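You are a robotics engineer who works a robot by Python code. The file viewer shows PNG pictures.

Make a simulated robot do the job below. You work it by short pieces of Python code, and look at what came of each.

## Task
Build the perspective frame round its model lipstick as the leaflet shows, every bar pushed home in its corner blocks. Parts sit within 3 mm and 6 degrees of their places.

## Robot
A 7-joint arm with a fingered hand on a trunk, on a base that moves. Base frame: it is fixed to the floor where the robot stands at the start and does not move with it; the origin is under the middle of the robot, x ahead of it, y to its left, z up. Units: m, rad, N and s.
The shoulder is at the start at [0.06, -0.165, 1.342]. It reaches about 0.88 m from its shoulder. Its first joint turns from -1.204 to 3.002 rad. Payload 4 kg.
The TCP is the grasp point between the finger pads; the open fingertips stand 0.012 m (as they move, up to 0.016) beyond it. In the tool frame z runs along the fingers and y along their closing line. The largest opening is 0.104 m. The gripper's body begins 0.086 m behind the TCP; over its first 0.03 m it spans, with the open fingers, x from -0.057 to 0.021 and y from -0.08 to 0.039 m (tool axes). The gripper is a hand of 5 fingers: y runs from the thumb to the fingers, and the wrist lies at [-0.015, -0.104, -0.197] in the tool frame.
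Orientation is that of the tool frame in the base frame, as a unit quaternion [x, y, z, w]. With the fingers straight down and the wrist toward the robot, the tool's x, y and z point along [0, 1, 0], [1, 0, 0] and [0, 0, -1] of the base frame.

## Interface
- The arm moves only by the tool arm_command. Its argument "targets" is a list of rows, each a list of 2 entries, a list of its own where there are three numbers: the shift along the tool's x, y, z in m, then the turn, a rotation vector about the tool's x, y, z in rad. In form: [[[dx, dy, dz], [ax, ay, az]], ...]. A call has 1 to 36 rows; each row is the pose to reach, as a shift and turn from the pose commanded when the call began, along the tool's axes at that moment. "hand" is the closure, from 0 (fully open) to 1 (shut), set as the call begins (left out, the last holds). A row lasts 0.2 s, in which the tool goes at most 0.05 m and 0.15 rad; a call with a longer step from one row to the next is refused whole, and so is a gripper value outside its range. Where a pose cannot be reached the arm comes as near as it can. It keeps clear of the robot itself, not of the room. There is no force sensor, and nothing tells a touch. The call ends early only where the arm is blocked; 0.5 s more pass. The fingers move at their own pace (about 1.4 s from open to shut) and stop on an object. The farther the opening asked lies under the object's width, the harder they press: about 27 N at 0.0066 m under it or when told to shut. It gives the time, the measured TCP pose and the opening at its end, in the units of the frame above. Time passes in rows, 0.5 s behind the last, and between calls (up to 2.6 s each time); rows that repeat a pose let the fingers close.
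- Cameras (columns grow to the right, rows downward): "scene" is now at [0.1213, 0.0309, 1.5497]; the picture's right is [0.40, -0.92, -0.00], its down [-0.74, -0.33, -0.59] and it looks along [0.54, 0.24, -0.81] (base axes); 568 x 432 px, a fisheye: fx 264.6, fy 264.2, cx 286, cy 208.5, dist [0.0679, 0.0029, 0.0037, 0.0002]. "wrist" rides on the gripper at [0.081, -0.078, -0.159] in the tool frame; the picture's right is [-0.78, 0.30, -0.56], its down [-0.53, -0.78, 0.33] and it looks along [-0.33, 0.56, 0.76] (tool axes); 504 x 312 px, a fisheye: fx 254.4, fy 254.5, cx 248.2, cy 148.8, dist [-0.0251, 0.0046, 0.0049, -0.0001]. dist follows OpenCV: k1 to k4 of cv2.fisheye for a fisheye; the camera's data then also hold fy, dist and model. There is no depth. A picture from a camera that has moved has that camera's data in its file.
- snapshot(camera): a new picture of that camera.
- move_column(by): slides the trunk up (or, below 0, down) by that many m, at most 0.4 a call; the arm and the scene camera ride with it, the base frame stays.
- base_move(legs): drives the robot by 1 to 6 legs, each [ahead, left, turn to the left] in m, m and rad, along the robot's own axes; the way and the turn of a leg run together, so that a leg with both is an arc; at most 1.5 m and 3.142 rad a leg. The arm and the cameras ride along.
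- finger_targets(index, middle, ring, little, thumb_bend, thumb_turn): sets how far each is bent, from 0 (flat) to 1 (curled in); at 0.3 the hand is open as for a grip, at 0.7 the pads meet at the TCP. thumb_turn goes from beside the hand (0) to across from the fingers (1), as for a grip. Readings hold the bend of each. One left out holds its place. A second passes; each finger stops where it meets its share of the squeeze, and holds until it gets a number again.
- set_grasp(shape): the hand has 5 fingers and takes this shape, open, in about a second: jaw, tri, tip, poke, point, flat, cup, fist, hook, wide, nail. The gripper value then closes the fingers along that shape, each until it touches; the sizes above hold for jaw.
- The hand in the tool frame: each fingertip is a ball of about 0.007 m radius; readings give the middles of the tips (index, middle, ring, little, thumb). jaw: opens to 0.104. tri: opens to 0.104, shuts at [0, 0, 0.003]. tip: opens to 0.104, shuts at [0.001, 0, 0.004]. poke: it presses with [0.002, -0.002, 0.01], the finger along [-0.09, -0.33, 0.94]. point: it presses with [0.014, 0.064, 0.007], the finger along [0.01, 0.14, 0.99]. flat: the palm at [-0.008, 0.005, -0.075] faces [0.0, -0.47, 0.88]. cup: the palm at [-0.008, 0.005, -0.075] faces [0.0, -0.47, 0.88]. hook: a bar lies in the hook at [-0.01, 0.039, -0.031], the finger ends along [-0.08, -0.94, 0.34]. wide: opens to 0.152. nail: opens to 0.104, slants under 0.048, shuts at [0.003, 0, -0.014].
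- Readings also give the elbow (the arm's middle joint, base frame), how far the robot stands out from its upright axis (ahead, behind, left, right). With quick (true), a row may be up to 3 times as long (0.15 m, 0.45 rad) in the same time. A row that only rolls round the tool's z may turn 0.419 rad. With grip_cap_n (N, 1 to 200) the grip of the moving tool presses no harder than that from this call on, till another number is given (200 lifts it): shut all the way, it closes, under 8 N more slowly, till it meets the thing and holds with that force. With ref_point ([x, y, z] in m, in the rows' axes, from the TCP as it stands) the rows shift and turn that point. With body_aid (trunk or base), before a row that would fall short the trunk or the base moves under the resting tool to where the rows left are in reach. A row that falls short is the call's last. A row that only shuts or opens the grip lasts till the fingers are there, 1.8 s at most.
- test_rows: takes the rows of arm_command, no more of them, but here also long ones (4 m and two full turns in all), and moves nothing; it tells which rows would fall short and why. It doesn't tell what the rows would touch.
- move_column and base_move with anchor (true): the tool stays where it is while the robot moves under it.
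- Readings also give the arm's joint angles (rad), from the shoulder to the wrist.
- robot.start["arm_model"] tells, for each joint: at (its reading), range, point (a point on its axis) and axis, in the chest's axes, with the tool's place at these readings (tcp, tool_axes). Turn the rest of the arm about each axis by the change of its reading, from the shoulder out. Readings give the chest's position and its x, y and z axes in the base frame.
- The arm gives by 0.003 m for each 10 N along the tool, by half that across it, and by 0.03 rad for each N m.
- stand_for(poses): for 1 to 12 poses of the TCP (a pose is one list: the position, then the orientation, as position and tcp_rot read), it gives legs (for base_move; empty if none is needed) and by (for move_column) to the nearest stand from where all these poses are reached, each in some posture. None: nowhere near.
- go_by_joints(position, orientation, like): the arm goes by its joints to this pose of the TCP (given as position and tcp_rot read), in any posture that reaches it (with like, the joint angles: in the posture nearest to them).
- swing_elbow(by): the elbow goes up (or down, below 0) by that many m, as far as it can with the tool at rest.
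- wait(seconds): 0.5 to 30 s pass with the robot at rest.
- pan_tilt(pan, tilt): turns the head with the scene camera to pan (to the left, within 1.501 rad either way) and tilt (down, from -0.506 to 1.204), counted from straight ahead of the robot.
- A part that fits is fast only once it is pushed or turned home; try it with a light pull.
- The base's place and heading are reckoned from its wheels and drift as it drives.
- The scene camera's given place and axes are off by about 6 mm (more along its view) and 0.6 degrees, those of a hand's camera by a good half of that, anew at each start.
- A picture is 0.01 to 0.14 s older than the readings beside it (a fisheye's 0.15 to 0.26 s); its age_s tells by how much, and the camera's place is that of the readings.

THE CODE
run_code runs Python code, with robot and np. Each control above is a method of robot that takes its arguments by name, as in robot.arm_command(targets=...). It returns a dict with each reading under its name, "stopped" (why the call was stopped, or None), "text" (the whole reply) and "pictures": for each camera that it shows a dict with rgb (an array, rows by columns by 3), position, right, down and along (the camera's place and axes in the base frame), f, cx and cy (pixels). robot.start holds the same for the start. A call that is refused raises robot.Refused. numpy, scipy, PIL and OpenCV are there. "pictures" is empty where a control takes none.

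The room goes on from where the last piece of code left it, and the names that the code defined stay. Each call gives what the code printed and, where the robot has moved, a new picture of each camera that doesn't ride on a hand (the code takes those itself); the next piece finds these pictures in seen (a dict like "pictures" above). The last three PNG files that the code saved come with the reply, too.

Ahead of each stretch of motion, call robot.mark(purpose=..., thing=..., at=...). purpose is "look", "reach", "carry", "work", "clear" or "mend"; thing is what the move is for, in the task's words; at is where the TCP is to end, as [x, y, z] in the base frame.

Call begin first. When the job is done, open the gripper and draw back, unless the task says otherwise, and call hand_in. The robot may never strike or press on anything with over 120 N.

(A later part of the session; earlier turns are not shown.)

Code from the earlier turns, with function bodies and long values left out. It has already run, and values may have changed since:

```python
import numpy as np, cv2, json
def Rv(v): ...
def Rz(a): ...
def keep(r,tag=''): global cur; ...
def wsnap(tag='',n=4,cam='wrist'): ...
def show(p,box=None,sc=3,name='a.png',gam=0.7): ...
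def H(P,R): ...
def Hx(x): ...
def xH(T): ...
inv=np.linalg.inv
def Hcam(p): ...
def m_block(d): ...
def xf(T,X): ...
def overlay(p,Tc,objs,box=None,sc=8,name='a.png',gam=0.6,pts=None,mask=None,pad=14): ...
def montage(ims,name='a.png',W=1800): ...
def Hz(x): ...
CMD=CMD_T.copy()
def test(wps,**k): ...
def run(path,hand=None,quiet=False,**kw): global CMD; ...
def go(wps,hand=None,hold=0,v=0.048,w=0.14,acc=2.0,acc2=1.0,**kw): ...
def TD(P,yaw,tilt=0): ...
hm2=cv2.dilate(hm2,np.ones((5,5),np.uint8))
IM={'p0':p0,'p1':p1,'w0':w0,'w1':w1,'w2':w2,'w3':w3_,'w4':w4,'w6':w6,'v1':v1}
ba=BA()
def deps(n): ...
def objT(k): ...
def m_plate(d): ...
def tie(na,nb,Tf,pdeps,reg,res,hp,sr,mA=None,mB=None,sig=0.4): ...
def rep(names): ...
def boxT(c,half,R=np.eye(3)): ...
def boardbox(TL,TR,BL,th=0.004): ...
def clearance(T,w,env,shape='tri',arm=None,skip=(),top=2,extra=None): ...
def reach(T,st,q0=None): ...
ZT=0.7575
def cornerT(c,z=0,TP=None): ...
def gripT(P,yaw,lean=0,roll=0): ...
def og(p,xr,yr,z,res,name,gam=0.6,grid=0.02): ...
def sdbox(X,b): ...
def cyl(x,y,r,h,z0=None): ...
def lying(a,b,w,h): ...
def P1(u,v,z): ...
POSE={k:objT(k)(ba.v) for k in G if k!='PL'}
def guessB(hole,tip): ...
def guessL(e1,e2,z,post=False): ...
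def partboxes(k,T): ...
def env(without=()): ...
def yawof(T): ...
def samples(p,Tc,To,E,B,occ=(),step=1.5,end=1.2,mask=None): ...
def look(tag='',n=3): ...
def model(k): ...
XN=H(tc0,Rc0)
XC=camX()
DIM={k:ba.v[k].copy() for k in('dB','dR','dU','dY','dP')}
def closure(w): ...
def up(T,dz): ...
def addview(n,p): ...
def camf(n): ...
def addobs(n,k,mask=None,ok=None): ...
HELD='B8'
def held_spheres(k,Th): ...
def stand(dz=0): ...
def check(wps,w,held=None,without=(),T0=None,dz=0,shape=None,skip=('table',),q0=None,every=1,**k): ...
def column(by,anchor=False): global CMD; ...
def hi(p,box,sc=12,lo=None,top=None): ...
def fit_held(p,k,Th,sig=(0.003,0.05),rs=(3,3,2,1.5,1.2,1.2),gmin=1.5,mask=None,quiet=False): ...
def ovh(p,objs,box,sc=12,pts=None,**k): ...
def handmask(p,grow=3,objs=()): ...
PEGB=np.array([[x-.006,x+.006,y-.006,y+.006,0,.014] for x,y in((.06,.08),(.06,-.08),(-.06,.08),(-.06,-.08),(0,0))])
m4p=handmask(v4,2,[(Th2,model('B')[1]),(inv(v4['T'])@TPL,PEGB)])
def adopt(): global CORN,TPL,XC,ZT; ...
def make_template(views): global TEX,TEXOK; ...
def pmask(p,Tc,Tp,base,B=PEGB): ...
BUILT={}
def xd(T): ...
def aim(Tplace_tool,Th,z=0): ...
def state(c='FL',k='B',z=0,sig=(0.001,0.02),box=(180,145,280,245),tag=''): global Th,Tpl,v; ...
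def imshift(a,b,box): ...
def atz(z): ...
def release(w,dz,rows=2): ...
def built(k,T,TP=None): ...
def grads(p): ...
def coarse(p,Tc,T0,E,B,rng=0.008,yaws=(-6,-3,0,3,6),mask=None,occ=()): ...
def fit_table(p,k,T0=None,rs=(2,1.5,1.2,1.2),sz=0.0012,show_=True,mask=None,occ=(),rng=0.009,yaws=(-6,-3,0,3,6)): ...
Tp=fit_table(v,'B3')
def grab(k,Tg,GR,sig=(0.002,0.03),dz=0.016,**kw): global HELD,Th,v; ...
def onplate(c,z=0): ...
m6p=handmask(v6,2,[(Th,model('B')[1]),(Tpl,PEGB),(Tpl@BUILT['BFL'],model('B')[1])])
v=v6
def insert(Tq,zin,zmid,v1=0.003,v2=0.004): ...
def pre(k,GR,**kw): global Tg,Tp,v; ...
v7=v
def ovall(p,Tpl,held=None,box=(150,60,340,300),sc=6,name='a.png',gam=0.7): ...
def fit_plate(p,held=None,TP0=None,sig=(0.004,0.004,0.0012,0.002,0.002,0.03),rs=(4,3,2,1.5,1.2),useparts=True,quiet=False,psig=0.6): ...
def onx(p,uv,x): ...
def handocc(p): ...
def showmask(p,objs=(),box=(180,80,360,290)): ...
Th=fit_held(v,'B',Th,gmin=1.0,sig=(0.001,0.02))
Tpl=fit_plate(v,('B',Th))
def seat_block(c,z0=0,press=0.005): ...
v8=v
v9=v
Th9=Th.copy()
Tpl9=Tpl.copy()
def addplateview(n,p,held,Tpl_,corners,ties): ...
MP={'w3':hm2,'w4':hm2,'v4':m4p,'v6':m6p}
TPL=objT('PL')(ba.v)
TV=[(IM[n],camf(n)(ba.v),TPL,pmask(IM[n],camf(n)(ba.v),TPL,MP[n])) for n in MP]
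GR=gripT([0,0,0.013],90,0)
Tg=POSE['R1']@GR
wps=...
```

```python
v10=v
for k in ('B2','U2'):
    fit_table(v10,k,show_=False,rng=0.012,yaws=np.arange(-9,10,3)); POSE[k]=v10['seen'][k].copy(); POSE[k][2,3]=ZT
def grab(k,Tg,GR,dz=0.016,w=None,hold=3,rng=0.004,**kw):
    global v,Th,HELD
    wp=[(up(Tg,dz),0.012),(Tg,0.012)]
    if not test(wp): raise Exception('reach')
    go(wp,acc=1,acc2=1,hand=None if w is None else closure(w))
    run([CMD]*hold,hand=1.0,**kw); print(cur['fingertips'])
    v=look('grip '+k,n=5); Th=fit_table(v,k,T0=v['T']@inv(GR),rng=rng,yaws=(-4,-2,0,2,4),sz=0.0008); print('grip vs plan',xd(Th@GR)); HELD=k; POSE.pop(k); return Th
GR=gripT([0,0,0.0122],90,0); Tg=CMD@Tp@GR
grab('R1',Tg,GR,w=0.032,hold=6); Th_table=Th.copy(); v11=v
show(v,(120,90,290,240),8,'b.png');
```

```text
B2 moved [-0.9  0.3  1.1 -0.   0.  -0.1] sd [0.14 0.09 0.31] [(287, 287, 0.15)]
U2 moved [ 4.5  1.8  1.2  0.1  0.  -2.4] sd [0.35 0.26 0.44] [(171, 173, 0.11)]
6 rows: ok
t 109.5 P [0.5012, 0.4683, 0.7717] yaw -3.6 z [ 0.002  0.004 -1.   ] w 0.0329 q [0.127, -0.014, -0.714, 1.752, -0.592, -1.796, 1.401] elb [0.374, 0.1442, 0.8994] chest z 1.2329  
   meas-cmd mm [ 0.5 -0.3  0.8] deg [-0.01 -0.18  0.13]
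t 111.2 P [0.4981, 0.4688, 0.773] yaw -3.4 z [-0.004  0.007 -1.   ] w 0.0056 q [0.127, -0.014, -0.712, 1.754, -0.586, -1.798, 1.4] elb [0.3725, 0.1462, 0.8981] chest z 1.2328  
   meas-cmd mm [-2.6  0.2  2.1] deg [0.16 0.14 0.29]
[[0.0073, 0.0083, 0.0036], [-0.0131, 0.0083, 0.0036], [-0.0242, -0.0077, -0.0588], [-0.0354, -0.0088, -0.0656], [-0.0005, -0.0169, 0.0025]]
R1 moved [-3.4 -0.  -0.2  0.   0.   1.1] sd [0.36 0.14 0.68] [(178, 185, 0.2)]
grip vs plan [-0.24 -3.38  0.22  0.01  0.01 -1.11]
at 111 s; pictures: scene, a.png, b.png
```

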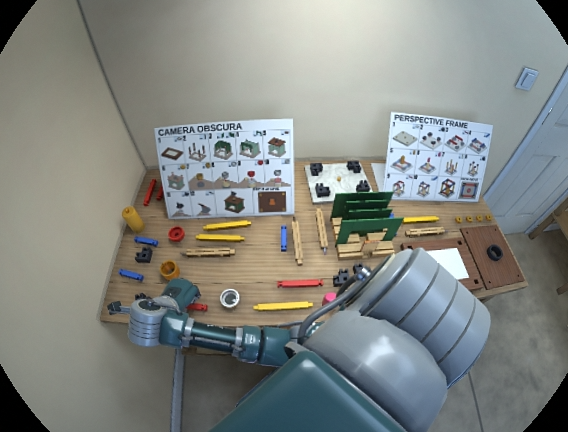

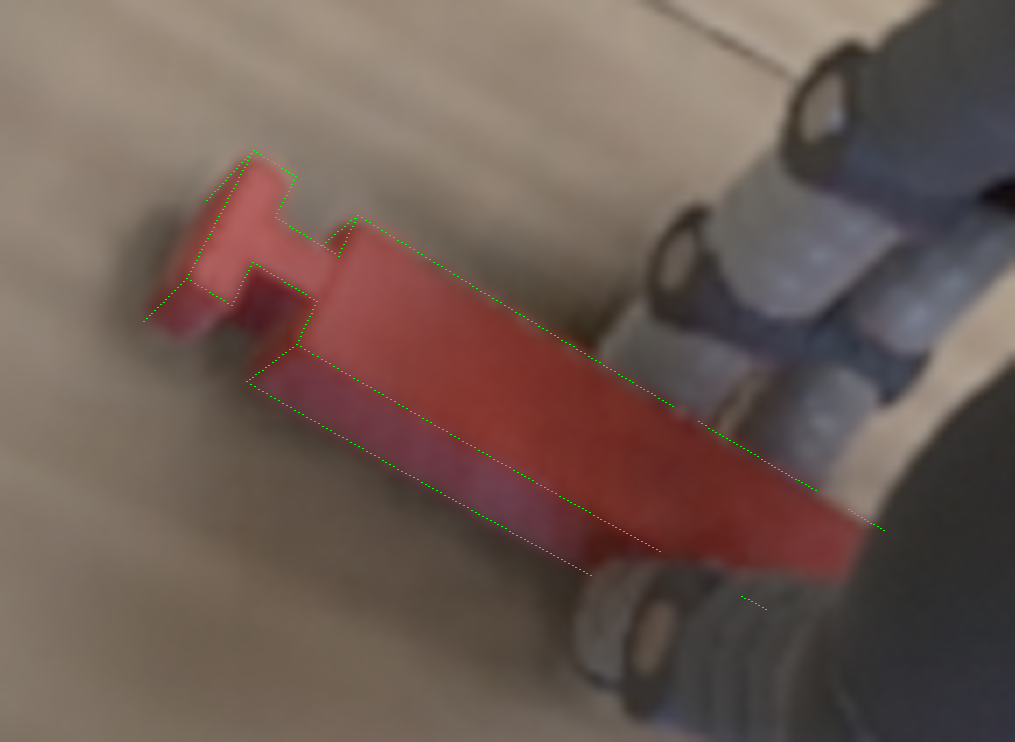

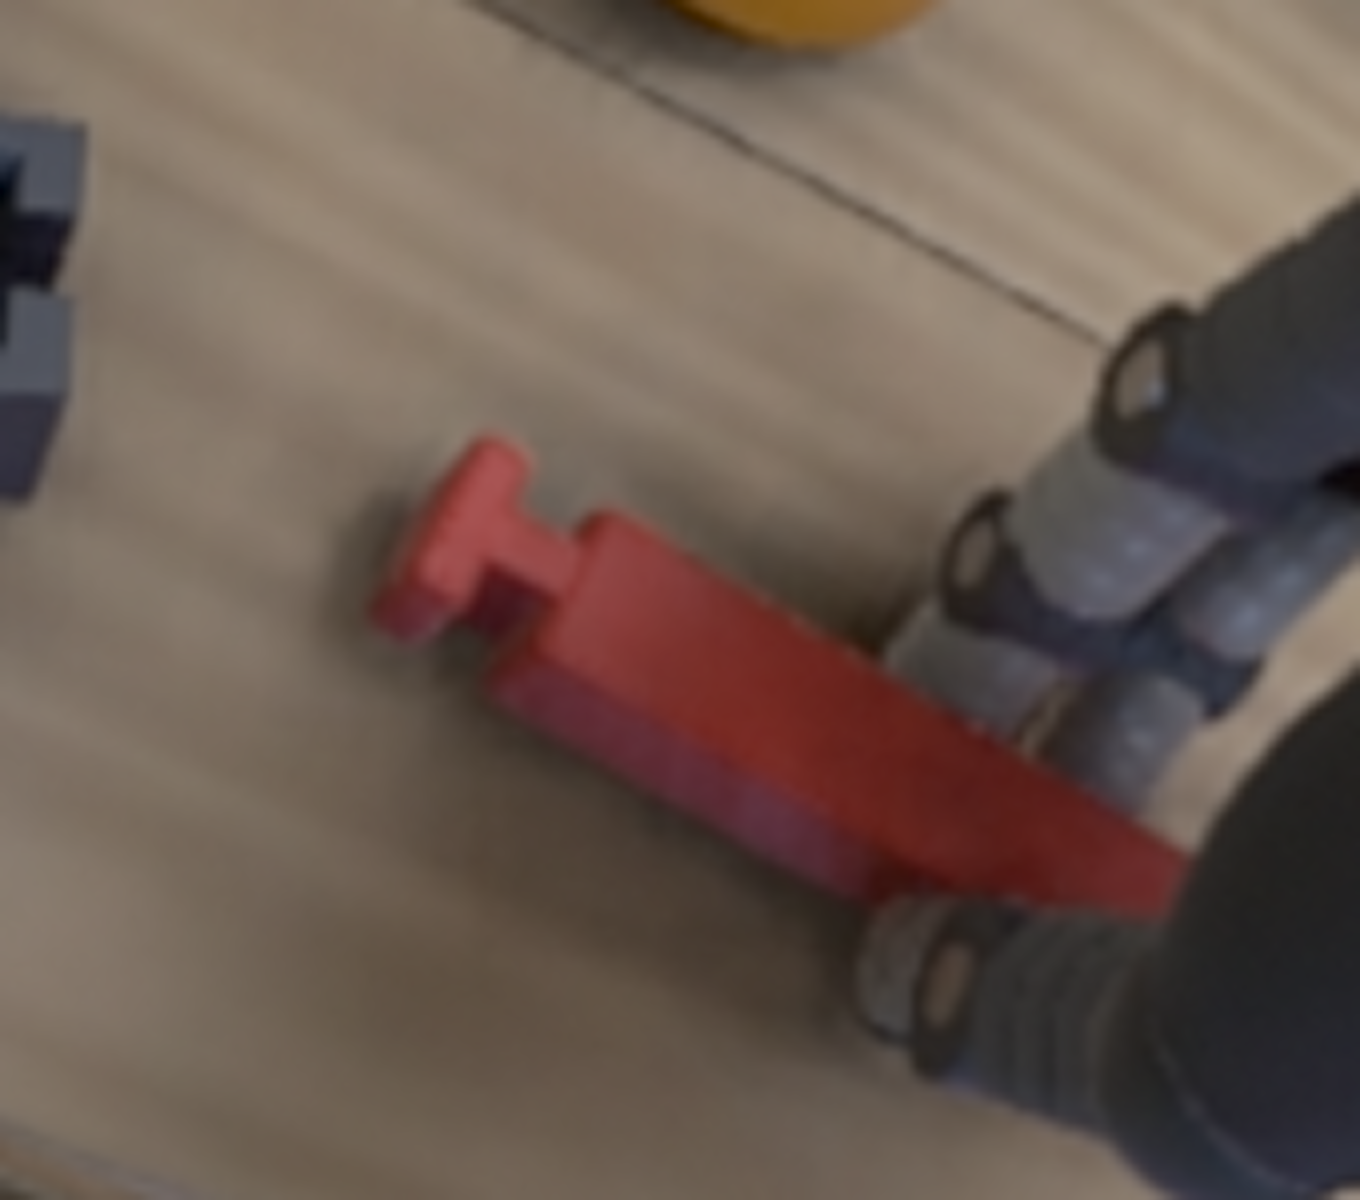

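```python
SLOT=lambda: (DIM['dB'][2]+DIM['dB'][3])/2000
BARS={'far':('FL',1,'FR',0),'near':('NL',0,'NR',1),'left':('FL',0,'NL',1),'right':('FR',1,'NR',0)}
def barT(side,lvl='B',flip=False):
    """frame of a bar whose underside is level with the blocks' undersides; x from the first block to the second"""
    a,ia,b,ib=BARS[side]; A=xf(BUILT[lvl+a],np.eye(3)[ia:ia+1]*SLOT())[0]; Bq=xf(BUILT[lvl+b],np.eye(3)[ib:ib+1]*SLOT())[0]
    x=(Bq-A)/np.linalg.norm(Bq-A); z=BUILT[lvl+a][:3,2]+BUILT[lvl+b][:3,2]; z-=x*(x@z); z/=np.linalg.norm(z)
    T=H((A+Bq)/2,np.stack([x,np.cross(z,x),z],1)); return T@H([0,0,0],Rz(180)) if flip else T
for s_ in BARS: print(s_,xd(barT(s_)))
Tgt=TPL@barT('far')@H([0,0,0.0095],np.eye(3))@inv(Th)
wps=[(up(CMD,0.035),0.02),TD([0.62,0.32,0.885],12,0),H([0.76,0.08,0.955],Tgt[:3,:3]),H([0.93,0.035,0.955],Tgt[:3,:3]),up(Tgt,0.07),(up(Tgt,0.0225),0.025)]
q=check(wps,0.016,('R',Th)); ok=test(wps)
def statebar(side,k='R',lvl='B',flip=False,sig=([0.002,0.002,0.0007],[0.01,0.004,0.03]),Tprior=None,box=(110,85,290,245),quiet=False):
    global v,Th,Tpl
    v=look('bar '+side,n=5); Th=fit_held(v,k,Th if Tprior is None else Tprior,gmin=1.5,sig=sig,rs=(3,2,1.5,1.2,1.2)); Tpl=fit_plate(v,(k,Th)); Tq=Tpl@barT(side,lvl,flip); D=inv(Tq)@Th; e=xd(D)
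    L=DIM['d'+k][0]/1000-0.0025; print('>> bar in its place frame',e,'ends',((xf(D,np.array([[-L,0,0],[L,0,0]]))-[[-L,0,0],[L,0,0]])*1000).round(1).tolist())
    ovall(v,Tpl,(k,Th),box=box,sc=7); return e
robot.mark(purpose='carry',thing='red bar to the far blocks',at=Tgt[:3,3].tolist())
if ok:
    go(wps,hold=1); print(cur['fingertips']); e=statebar('far'); show(v,name='b.png',sc=2)
```

```text
far [ 6.058e+01 -3.000e-02  6.000e-02  5.000e-02  5.000e-02 -8.994e+01]
near [-6.003e+01 -1.000e-02  5.000e-02  4.000e-02  4.000e-02 -8.997e+01]
left [ 1.8000e-01  8.0150e+01  1.1000e-01 -3.0000e-02  0.0000e+00  1.7973e+02]
right [  0.46 -80.13  -0.     0.    -0.   179.99]
0:33 B2a/held | 1:33 B2a/held | 2:30 lensA/held | 3:23 lensA/held | 4:37 lensA/held | 5:60 lensA/held | 6:63 pink/upper | 7:74 pink/upper | 8:91 lensB/upper | 9:108 lensB/upper | 10:73 green/held | 11:44 green/held | 12:39 green/held | 13:47 green/held | 14:51 green/held | 15:64 green/tip | 16:83 CO/held | 17:87 CO/held | 18:75 back/finger | 19:45 back/finger | 20:28 back/finger | 21:21 BFLb/held | 22:9 BFLb/held | 23:6 BFLb/held | joint margin 0.11 [ 0.35  0.91  0.15  0.84  0.73 -0.88  0.04]
24 rows: ok
t 117.1 P [1.0217, 0.0254, 0.8201] yaw 6.2 z [ 0.    -0.006 -1.   ] w 0.0049 q [0.34, 0.897, 0.183, 0.881, 0.682, -0.904, 0.061] elb [0.5984, -0.036, 1.045] chest z 1.2322  
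   meas-cmd mm [-0.3 -0.8 -0.4] deg [-0.38 -0.01 -0.33]
[[0.0023, 0.0076, 0.0033], [-0.0085, 0.0081, 0.0027], [-0.0244, -0.0038, -0.0646], [-0.0368, -0.0058, -0.0701], [0.0013, -0.0146, 0.0029]]
R in hand moved mm [ 0.5  1.8 -0.3] deg [-1.05  0.11 -0.01] sd [0.14 0.3  0.57] [0.46 0.22 0.23] [(160, 170, 0.29)]
plate moved mm [-0.5  0.   0.2] deg [-0.02 -0.09  0.01] sd [0.04 0.04 0.1 ] tex 432 0.09 [(208, 208, 0.17), (242, 247, 0.14), (72, 77, 0.2), (216, 216, 0.26), None]
>> bar in its place frame [ 1.24  1.42 30.25 -1.19 -0.23 -0.28] ends [[1.2, 1.7, 30.0], [1.2, 1.1, 30.5]]
at 117 s; pictures: scene, a.png, b.png
```

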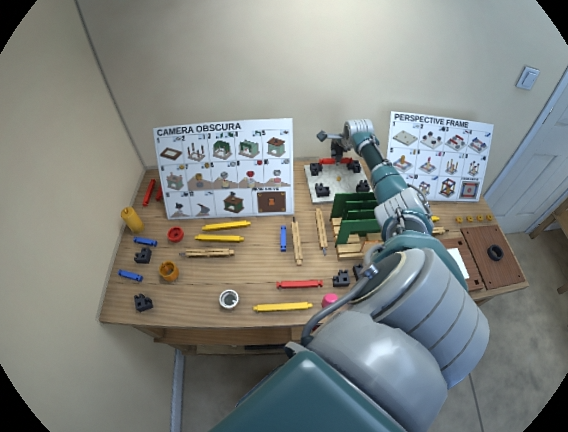

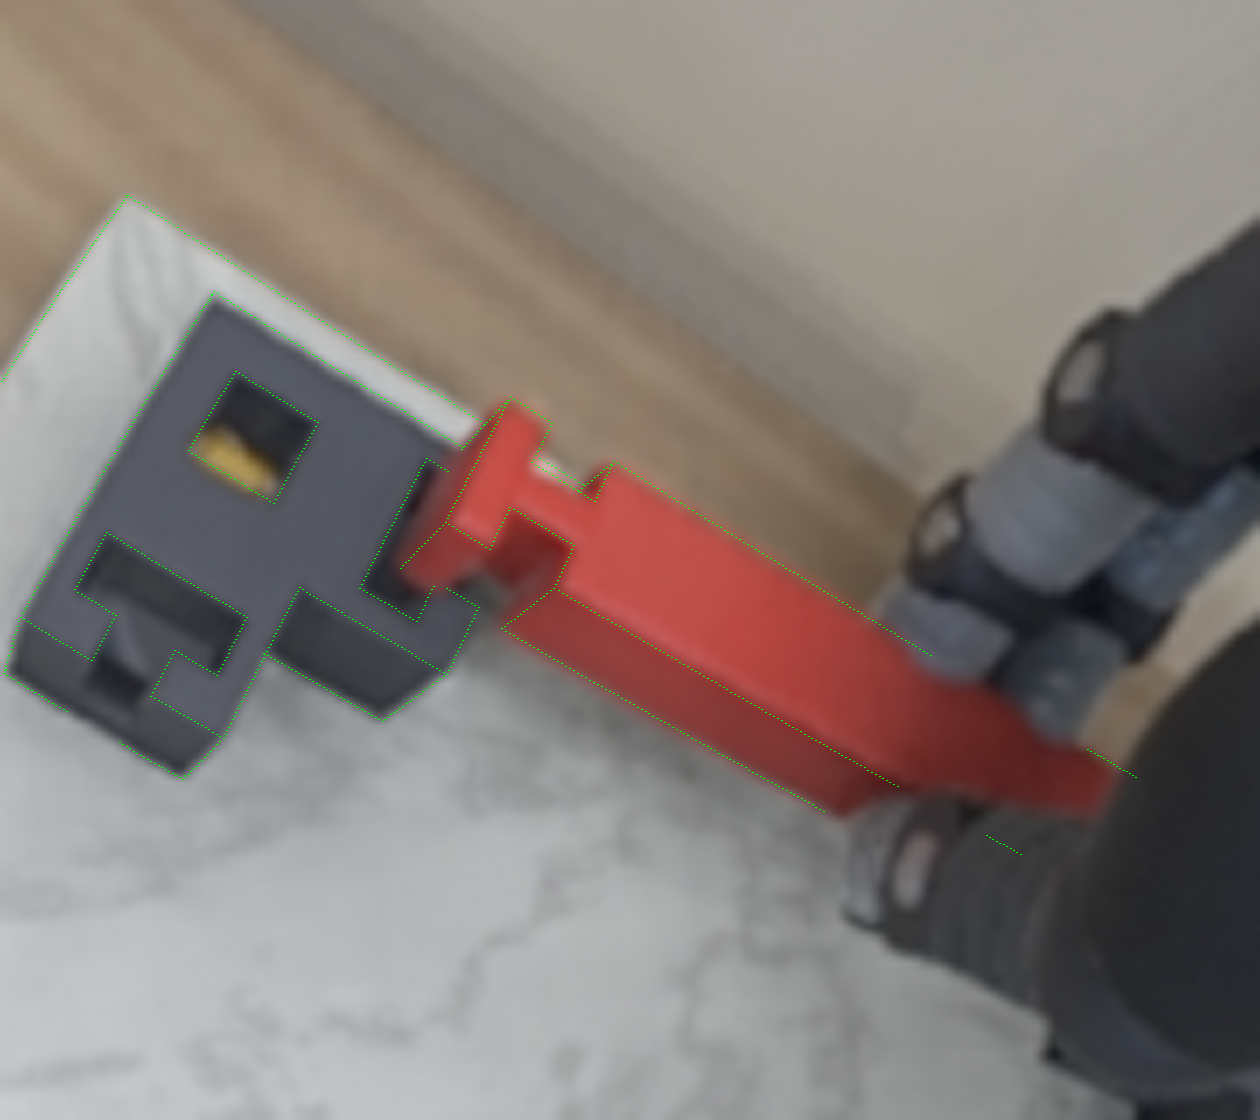

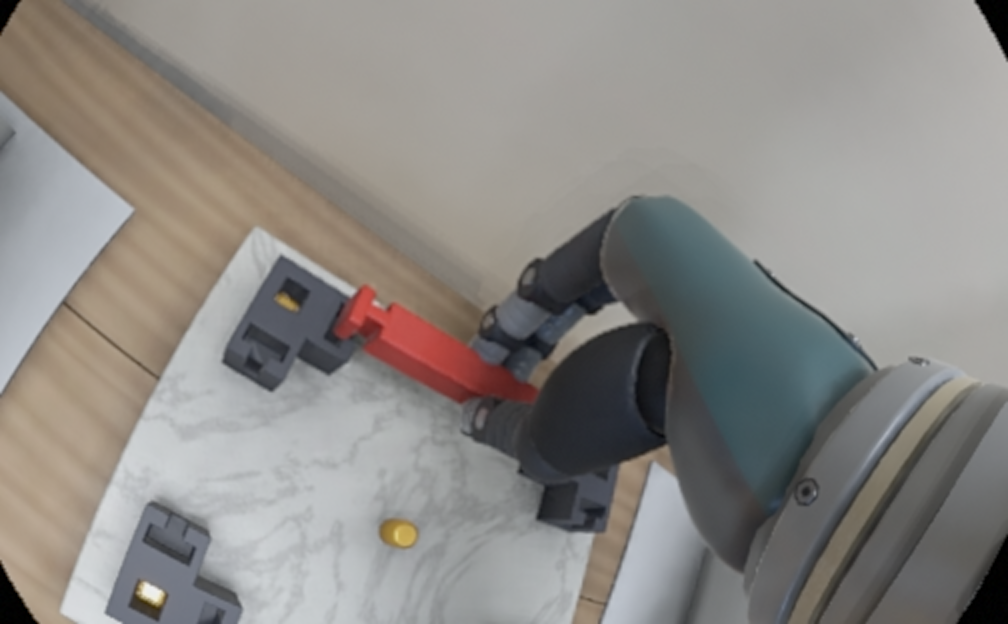

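```python
v12=v
for sg in (([0.003,0.004,0.004],[0.1,0.02,0.03]),([0.003,0.004,0.004],[0.1,0.1,0.1])):
    T_=fit_held(v,'R',Th_table,gmin=1.5,sig=sg,rs=(3,3,2,1.5,1.2,1.2)); print(xd(T_@inv(Th_table)),xd(inv(Tpl@barT('far'))@T_))
T0_=fit_held(v11,'R',Th_table,gmin=1.5,sig=([0.003,0.004,0.004],[0.1,0.02,0.03]),rs=(2,1.5,1.2,1.2))
box=(155,130,280,220)
montage([overlay(v11,XC,[(T0_,*model('R'))],box=box,sc=10,name=None,gam=0.7),overlay(v12,XC,[(T_,*model('R'))],box=box,sc=10,name=None,gam=0.7)],'a.png')
```

```text
R in hand moved mm [ 0.4  3.1 -3.6] deg [-4.16  1.69  1.23] sd [0.22 0.43 0.9 ] [0.5  0.55 0.33] [(162, 171, 0.1)]
[-0.57  4.    3.89  4.19  1.61 -1.23] [ 1.16  2.69 26.94 -4.3   1.36  0.95]
R in hand moved mm [ 0.1  3.3 -4.2] deg [-4.21  2.51  1.67] sd [0.23 0.44 0.92] [0.5  0.59 0.35] [(164, 172, 0.1)]
[-0.45  4.26  4.46  4.25  2.43 -1.67] [ 0.9   2.94 26.38 -4.35  2.18  1.38]
R in hand moved mm [-0.1  0.7 -1.8] deg [-0.89  0.81  0.58] sd [0.24 0.62 1.28] [0.87 0.57 0.35] [(166, 174, 0.18)]
at 117 s; pictures: a.png
```

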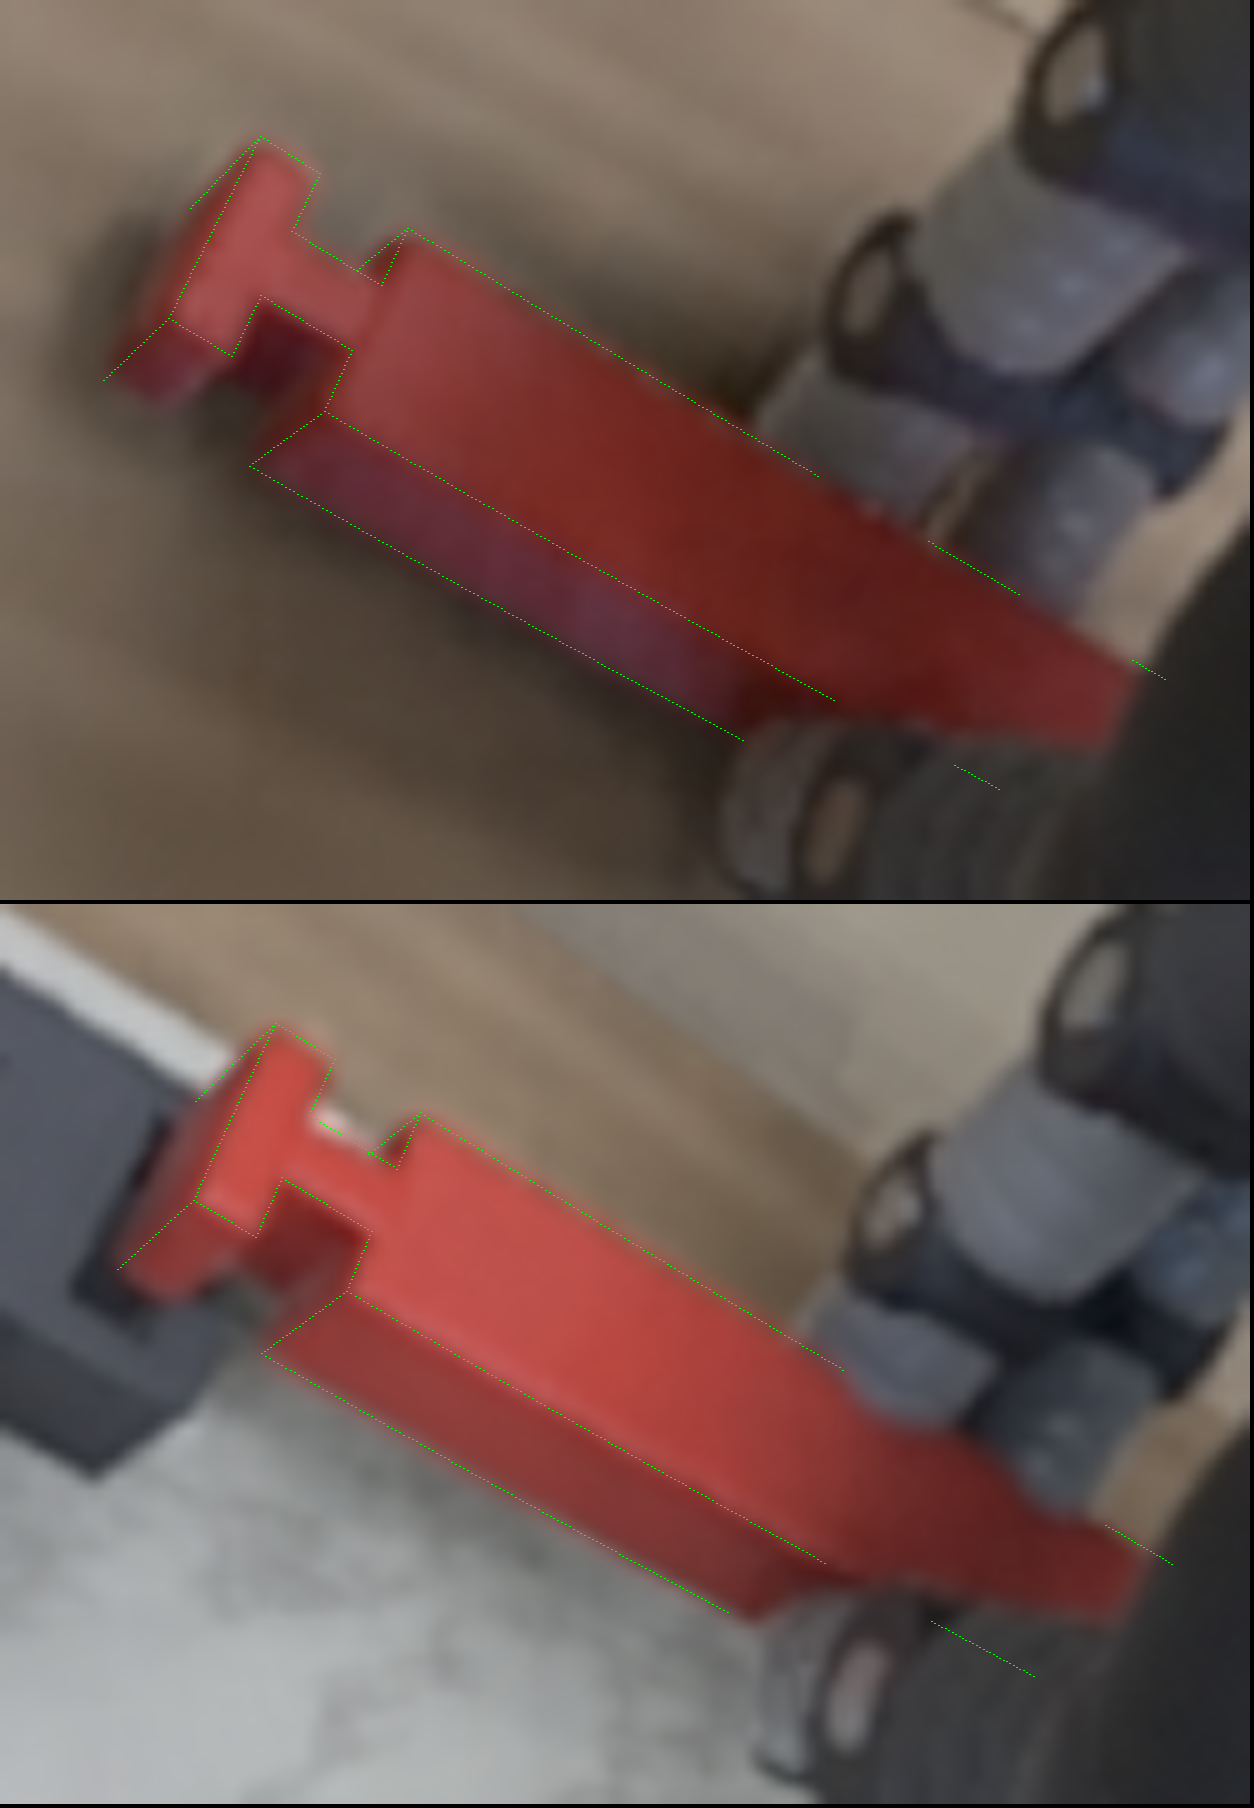

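```python
def ssnap(n=6):
    p=wsnap('scene',n,'scene'); return p
sv=ssnap()
def scam(p): return Hcam(p)@Hx(ba.v['Xs'])
Tcs=scam(sv); TPw=v12['TP']
im=overlay(sv,Tcs,[(TPw,*model('P'))]+[(TPw@T,*model(k)) for k,T in BUILT.items()]+[(v12['T']@T_,*model('R'))],box=(298,145,380,205),sc=20,name=None,gam=0.7)
montage([im,show(sv,(298,145,380,205),20,None,0.7)],'a.png')
```

```text
at 117 s; pictures: none, as the robot has not moved
```

View /workdir/runs/start0/a.png

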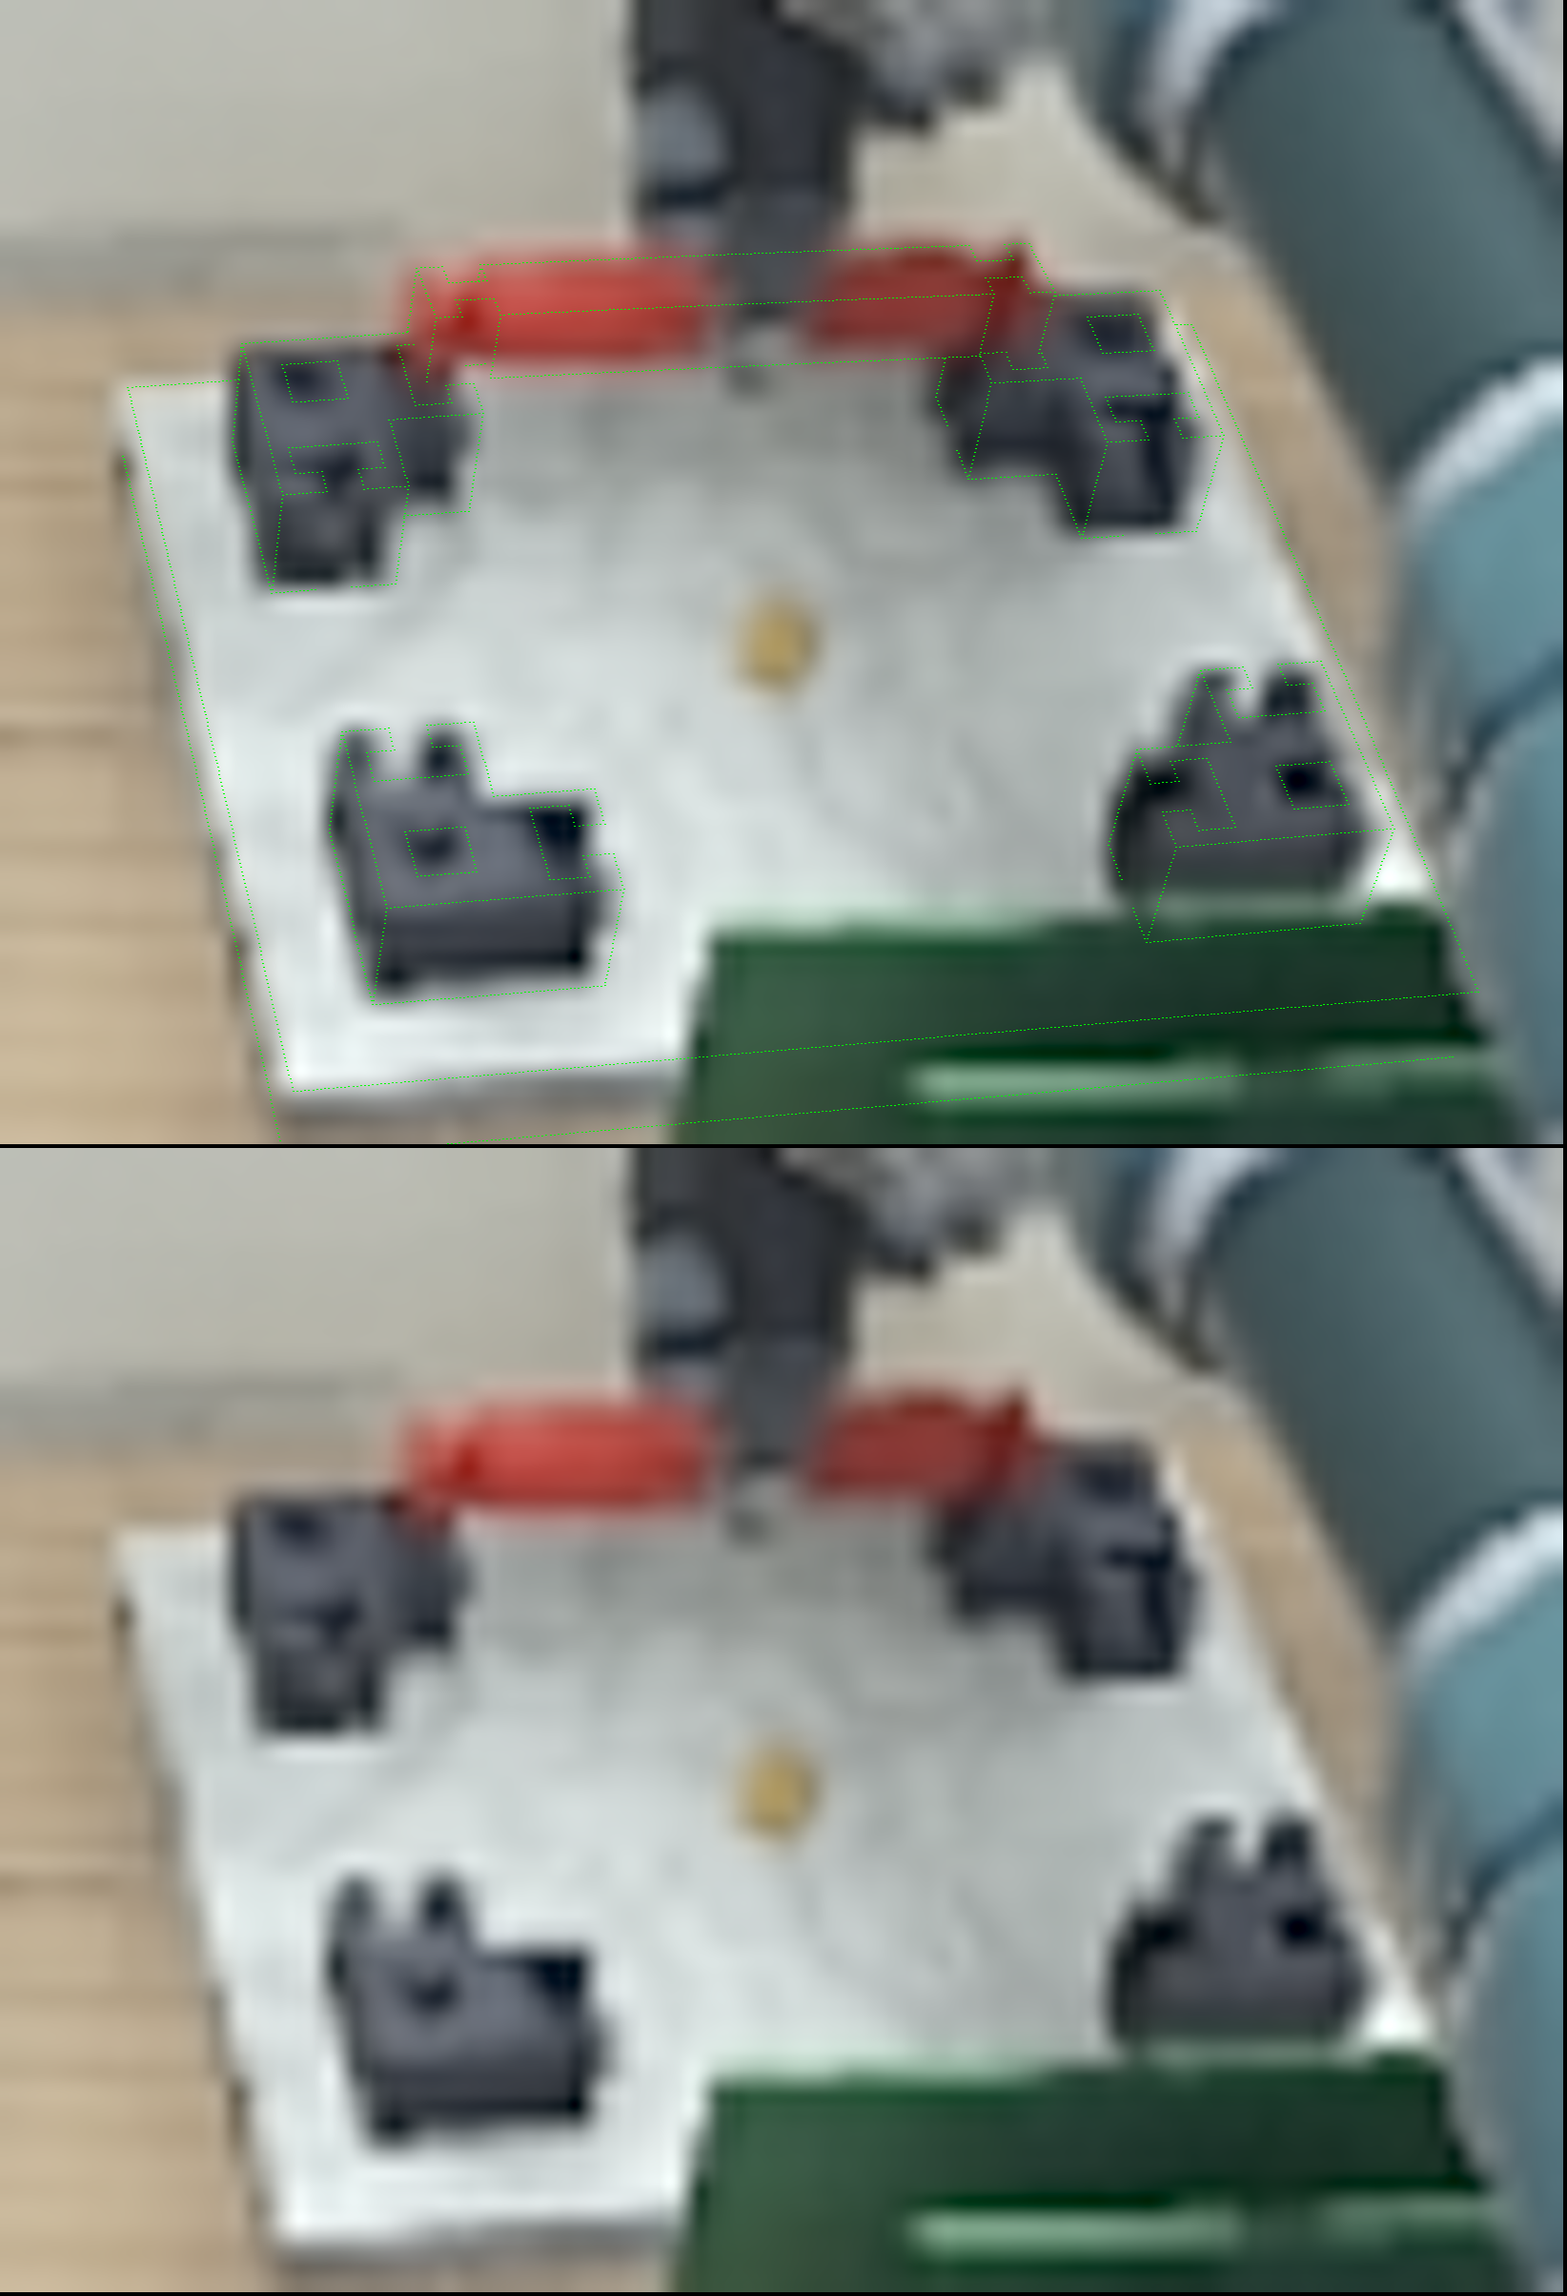

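```python
Tpr=Th_table@H([0.0005,0.0024,-0.0021],Rv(np.radians([-3.4,0.9,0.7])))
SB=([0.002,0.002,0.0005],[0.01,0.005,0.03])
Th=fit_held(v12,'R',Tpr,gmin=1.5,sig=SB,rs=(2,1.5,1.2,1.2)); print(xd(inv(Tpl@barT('far'))@Th))
robot.mark(purpose='work',thing='push the red bar home in the far blocks',at=aim(Tpl@barT('far'),Th,0.0095)[:3,3].tolist())
go([aim(Tpl@barT('far'),Th,0.027)],v=0.002,w=0.02,acc=0.5,acc2=0.5,hold=1); print(cur['fingertips']); e=statebar('far',sig=SB,Tprior=Tpr)
```

```text
R in hand moved mm [-0.   0.2 -0.3] deg [-0.35  0.13  0.18] sd [0.14 0.26 0.43] [0.38 0.26 0.23] [(162, 172, 0.15)]
[ 1.23  2.19 28.19 -3.89  0.7   0.6 ]
t 118.8 P [1.0173, 0.0269, 0.8194] yaw 6.0 z [ 0.065 -0.005 -0.998] w 0.0031 q [0.244, 0.883, 0.225, 0.976, 0.648, -0.85, 0.126] elb [0.5803, -0.0447, 1.0314] chest z 1.2322  
   meas-cmd mm [-1.4 -0.2  0. ] deg [-0.17  0.2   0.12]
[[0.0122, 0.0052, 0.0032], [-0.0087, 0.0106, 0.0043], [-0.0244, -0.0038, -0.0646], [-0.0368, -0.0058, -0.0701], [-0.0048, -0.0138, 0.0031]]
R in hand moved mm [-0.5  0.3 -0.1] deg [-0.85  0.16 -0.87] sd [0.14 0.27 0.43] [0.39 0.26 0.22] [(167, 175, 0.14)]
plate moved mm [-0.4  0.6  0.2] deg [-0.07 -0.03  0.04] sd [0.04 0.04 0.11] tex 426 0.08 [(206, 206, 0.19), (231, 233, 0.13), (65, 70, 0.18), (214, 214, 0.35), None]
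>> bar in its place frame [-0.73 -0.28 27.49 -0.61  0.3  -0.72] ends [[-0.7, 0.5, 27.8], [-0.7, -1.0, 27.2]]
at 119 s; pictures: scene, a.png
```

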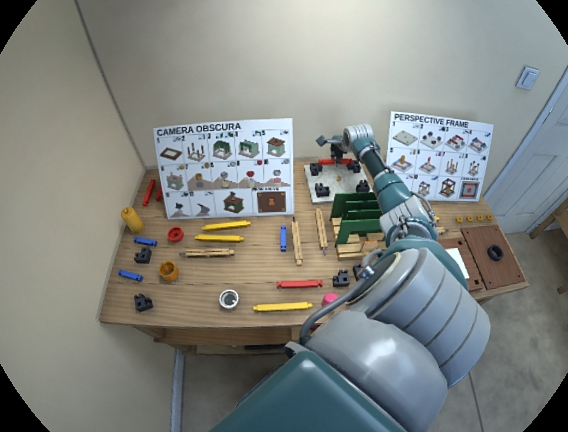

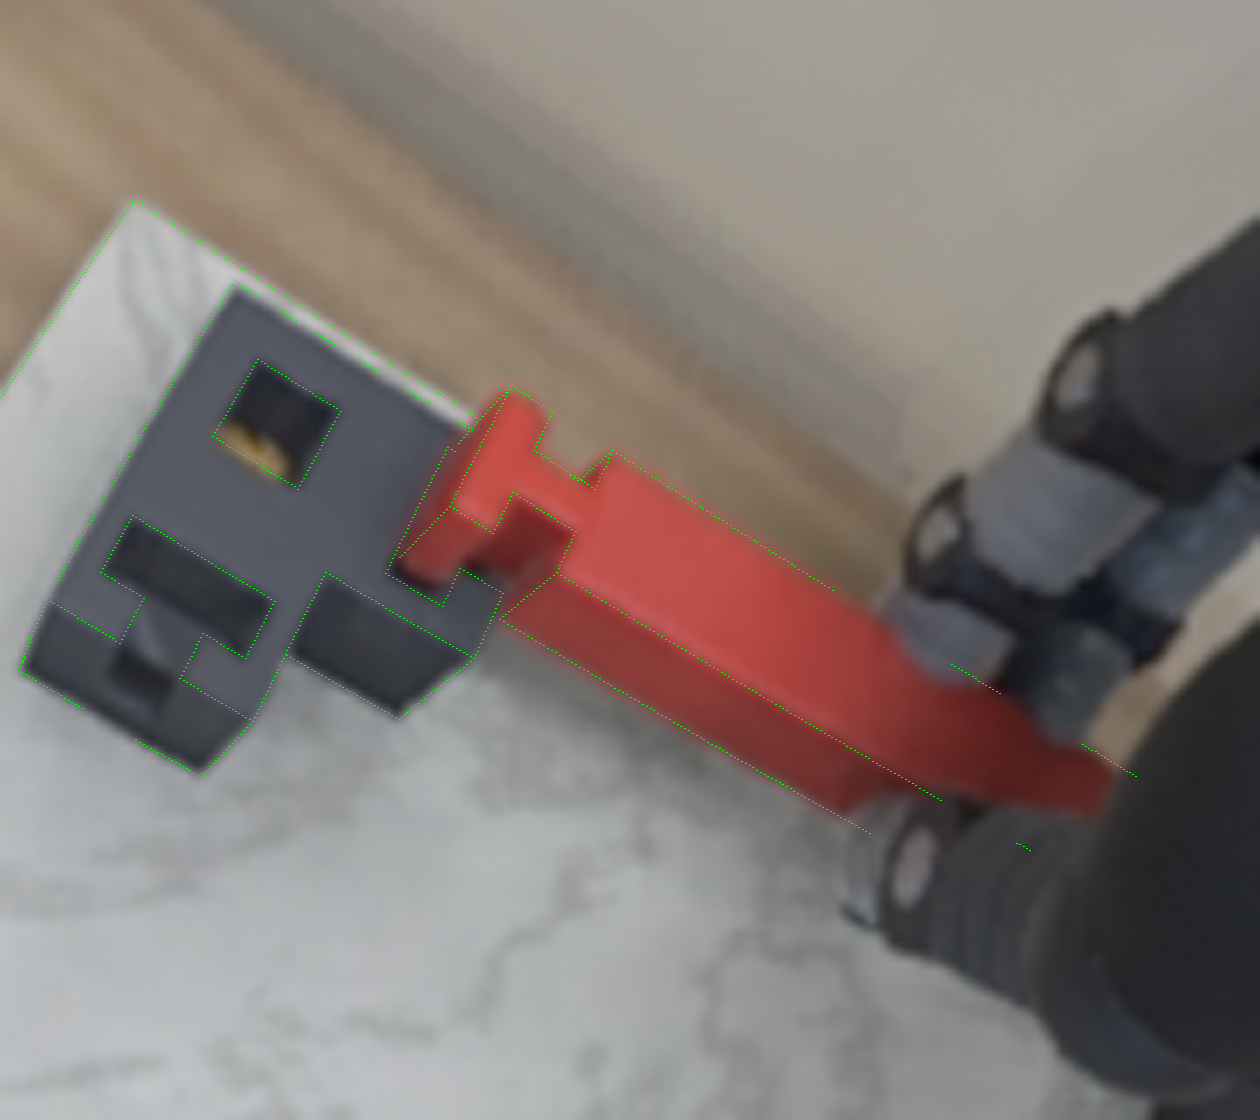

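```python
Tq=Tpl@barT('far')@H([-0.0002,0,0],Rz(-0.15))
insert(Tq,0.0262,0.0195,v1=0.002,v2=0.003); print(cur['fingertips']); e=statebar('far',sig=([0.002,0.002,0.001],[0.03,0.01,0.03]))
```

```text
t 120.3 P [1.0204, 0.026, 0.817] yaw 6.6 z [ 0.085 -0.004 -0.996] w 0.0033 q [0.243, 0.878, 0.227, 0.963, 0.653, -0.817, 0.106] elb [0.5818, -0.0416, 1.0329] chest z 1.2317  
   meas-cmd mm [ 1.5 -0.7  5.6] deg [ 0.08 -0.28  0.13]
[[0.0104, 0.0071, 0.0038], [-0.0087, 0.0106, 0.0043], [-0.0244, -0.0038, -0.0646], [-0.0368, -0.0058, -0.0701], [-0.0037, -0.0137, 0.0026]]
R in hand moved mm [-0.2 -1.   0. ] deg [ 0.17  0.   -0.9 ] sd [0.27 0.53 0.86] [1.09 0.48 0.38] [(68, 174, 0.39)]
plate moved mm [-0.3 -0.1  0.4] deg [-0.03 -0.05  0.1 ] sd [0.04 0.04 0.11] tex 407 0.09 [(208, 208, 0.22), (223, 234, 0.17), (74, 79, 0.52), (212, 213, 0.35), None]
>> bar in its place frame [-0.1   0.1  25.32  0.63  0.17 -1.1 ] ends [[-0.1, 1.2, 25.5], [-0.1, -1.0, 25.1]]
at 120 s; pictures: scene, a.png
```

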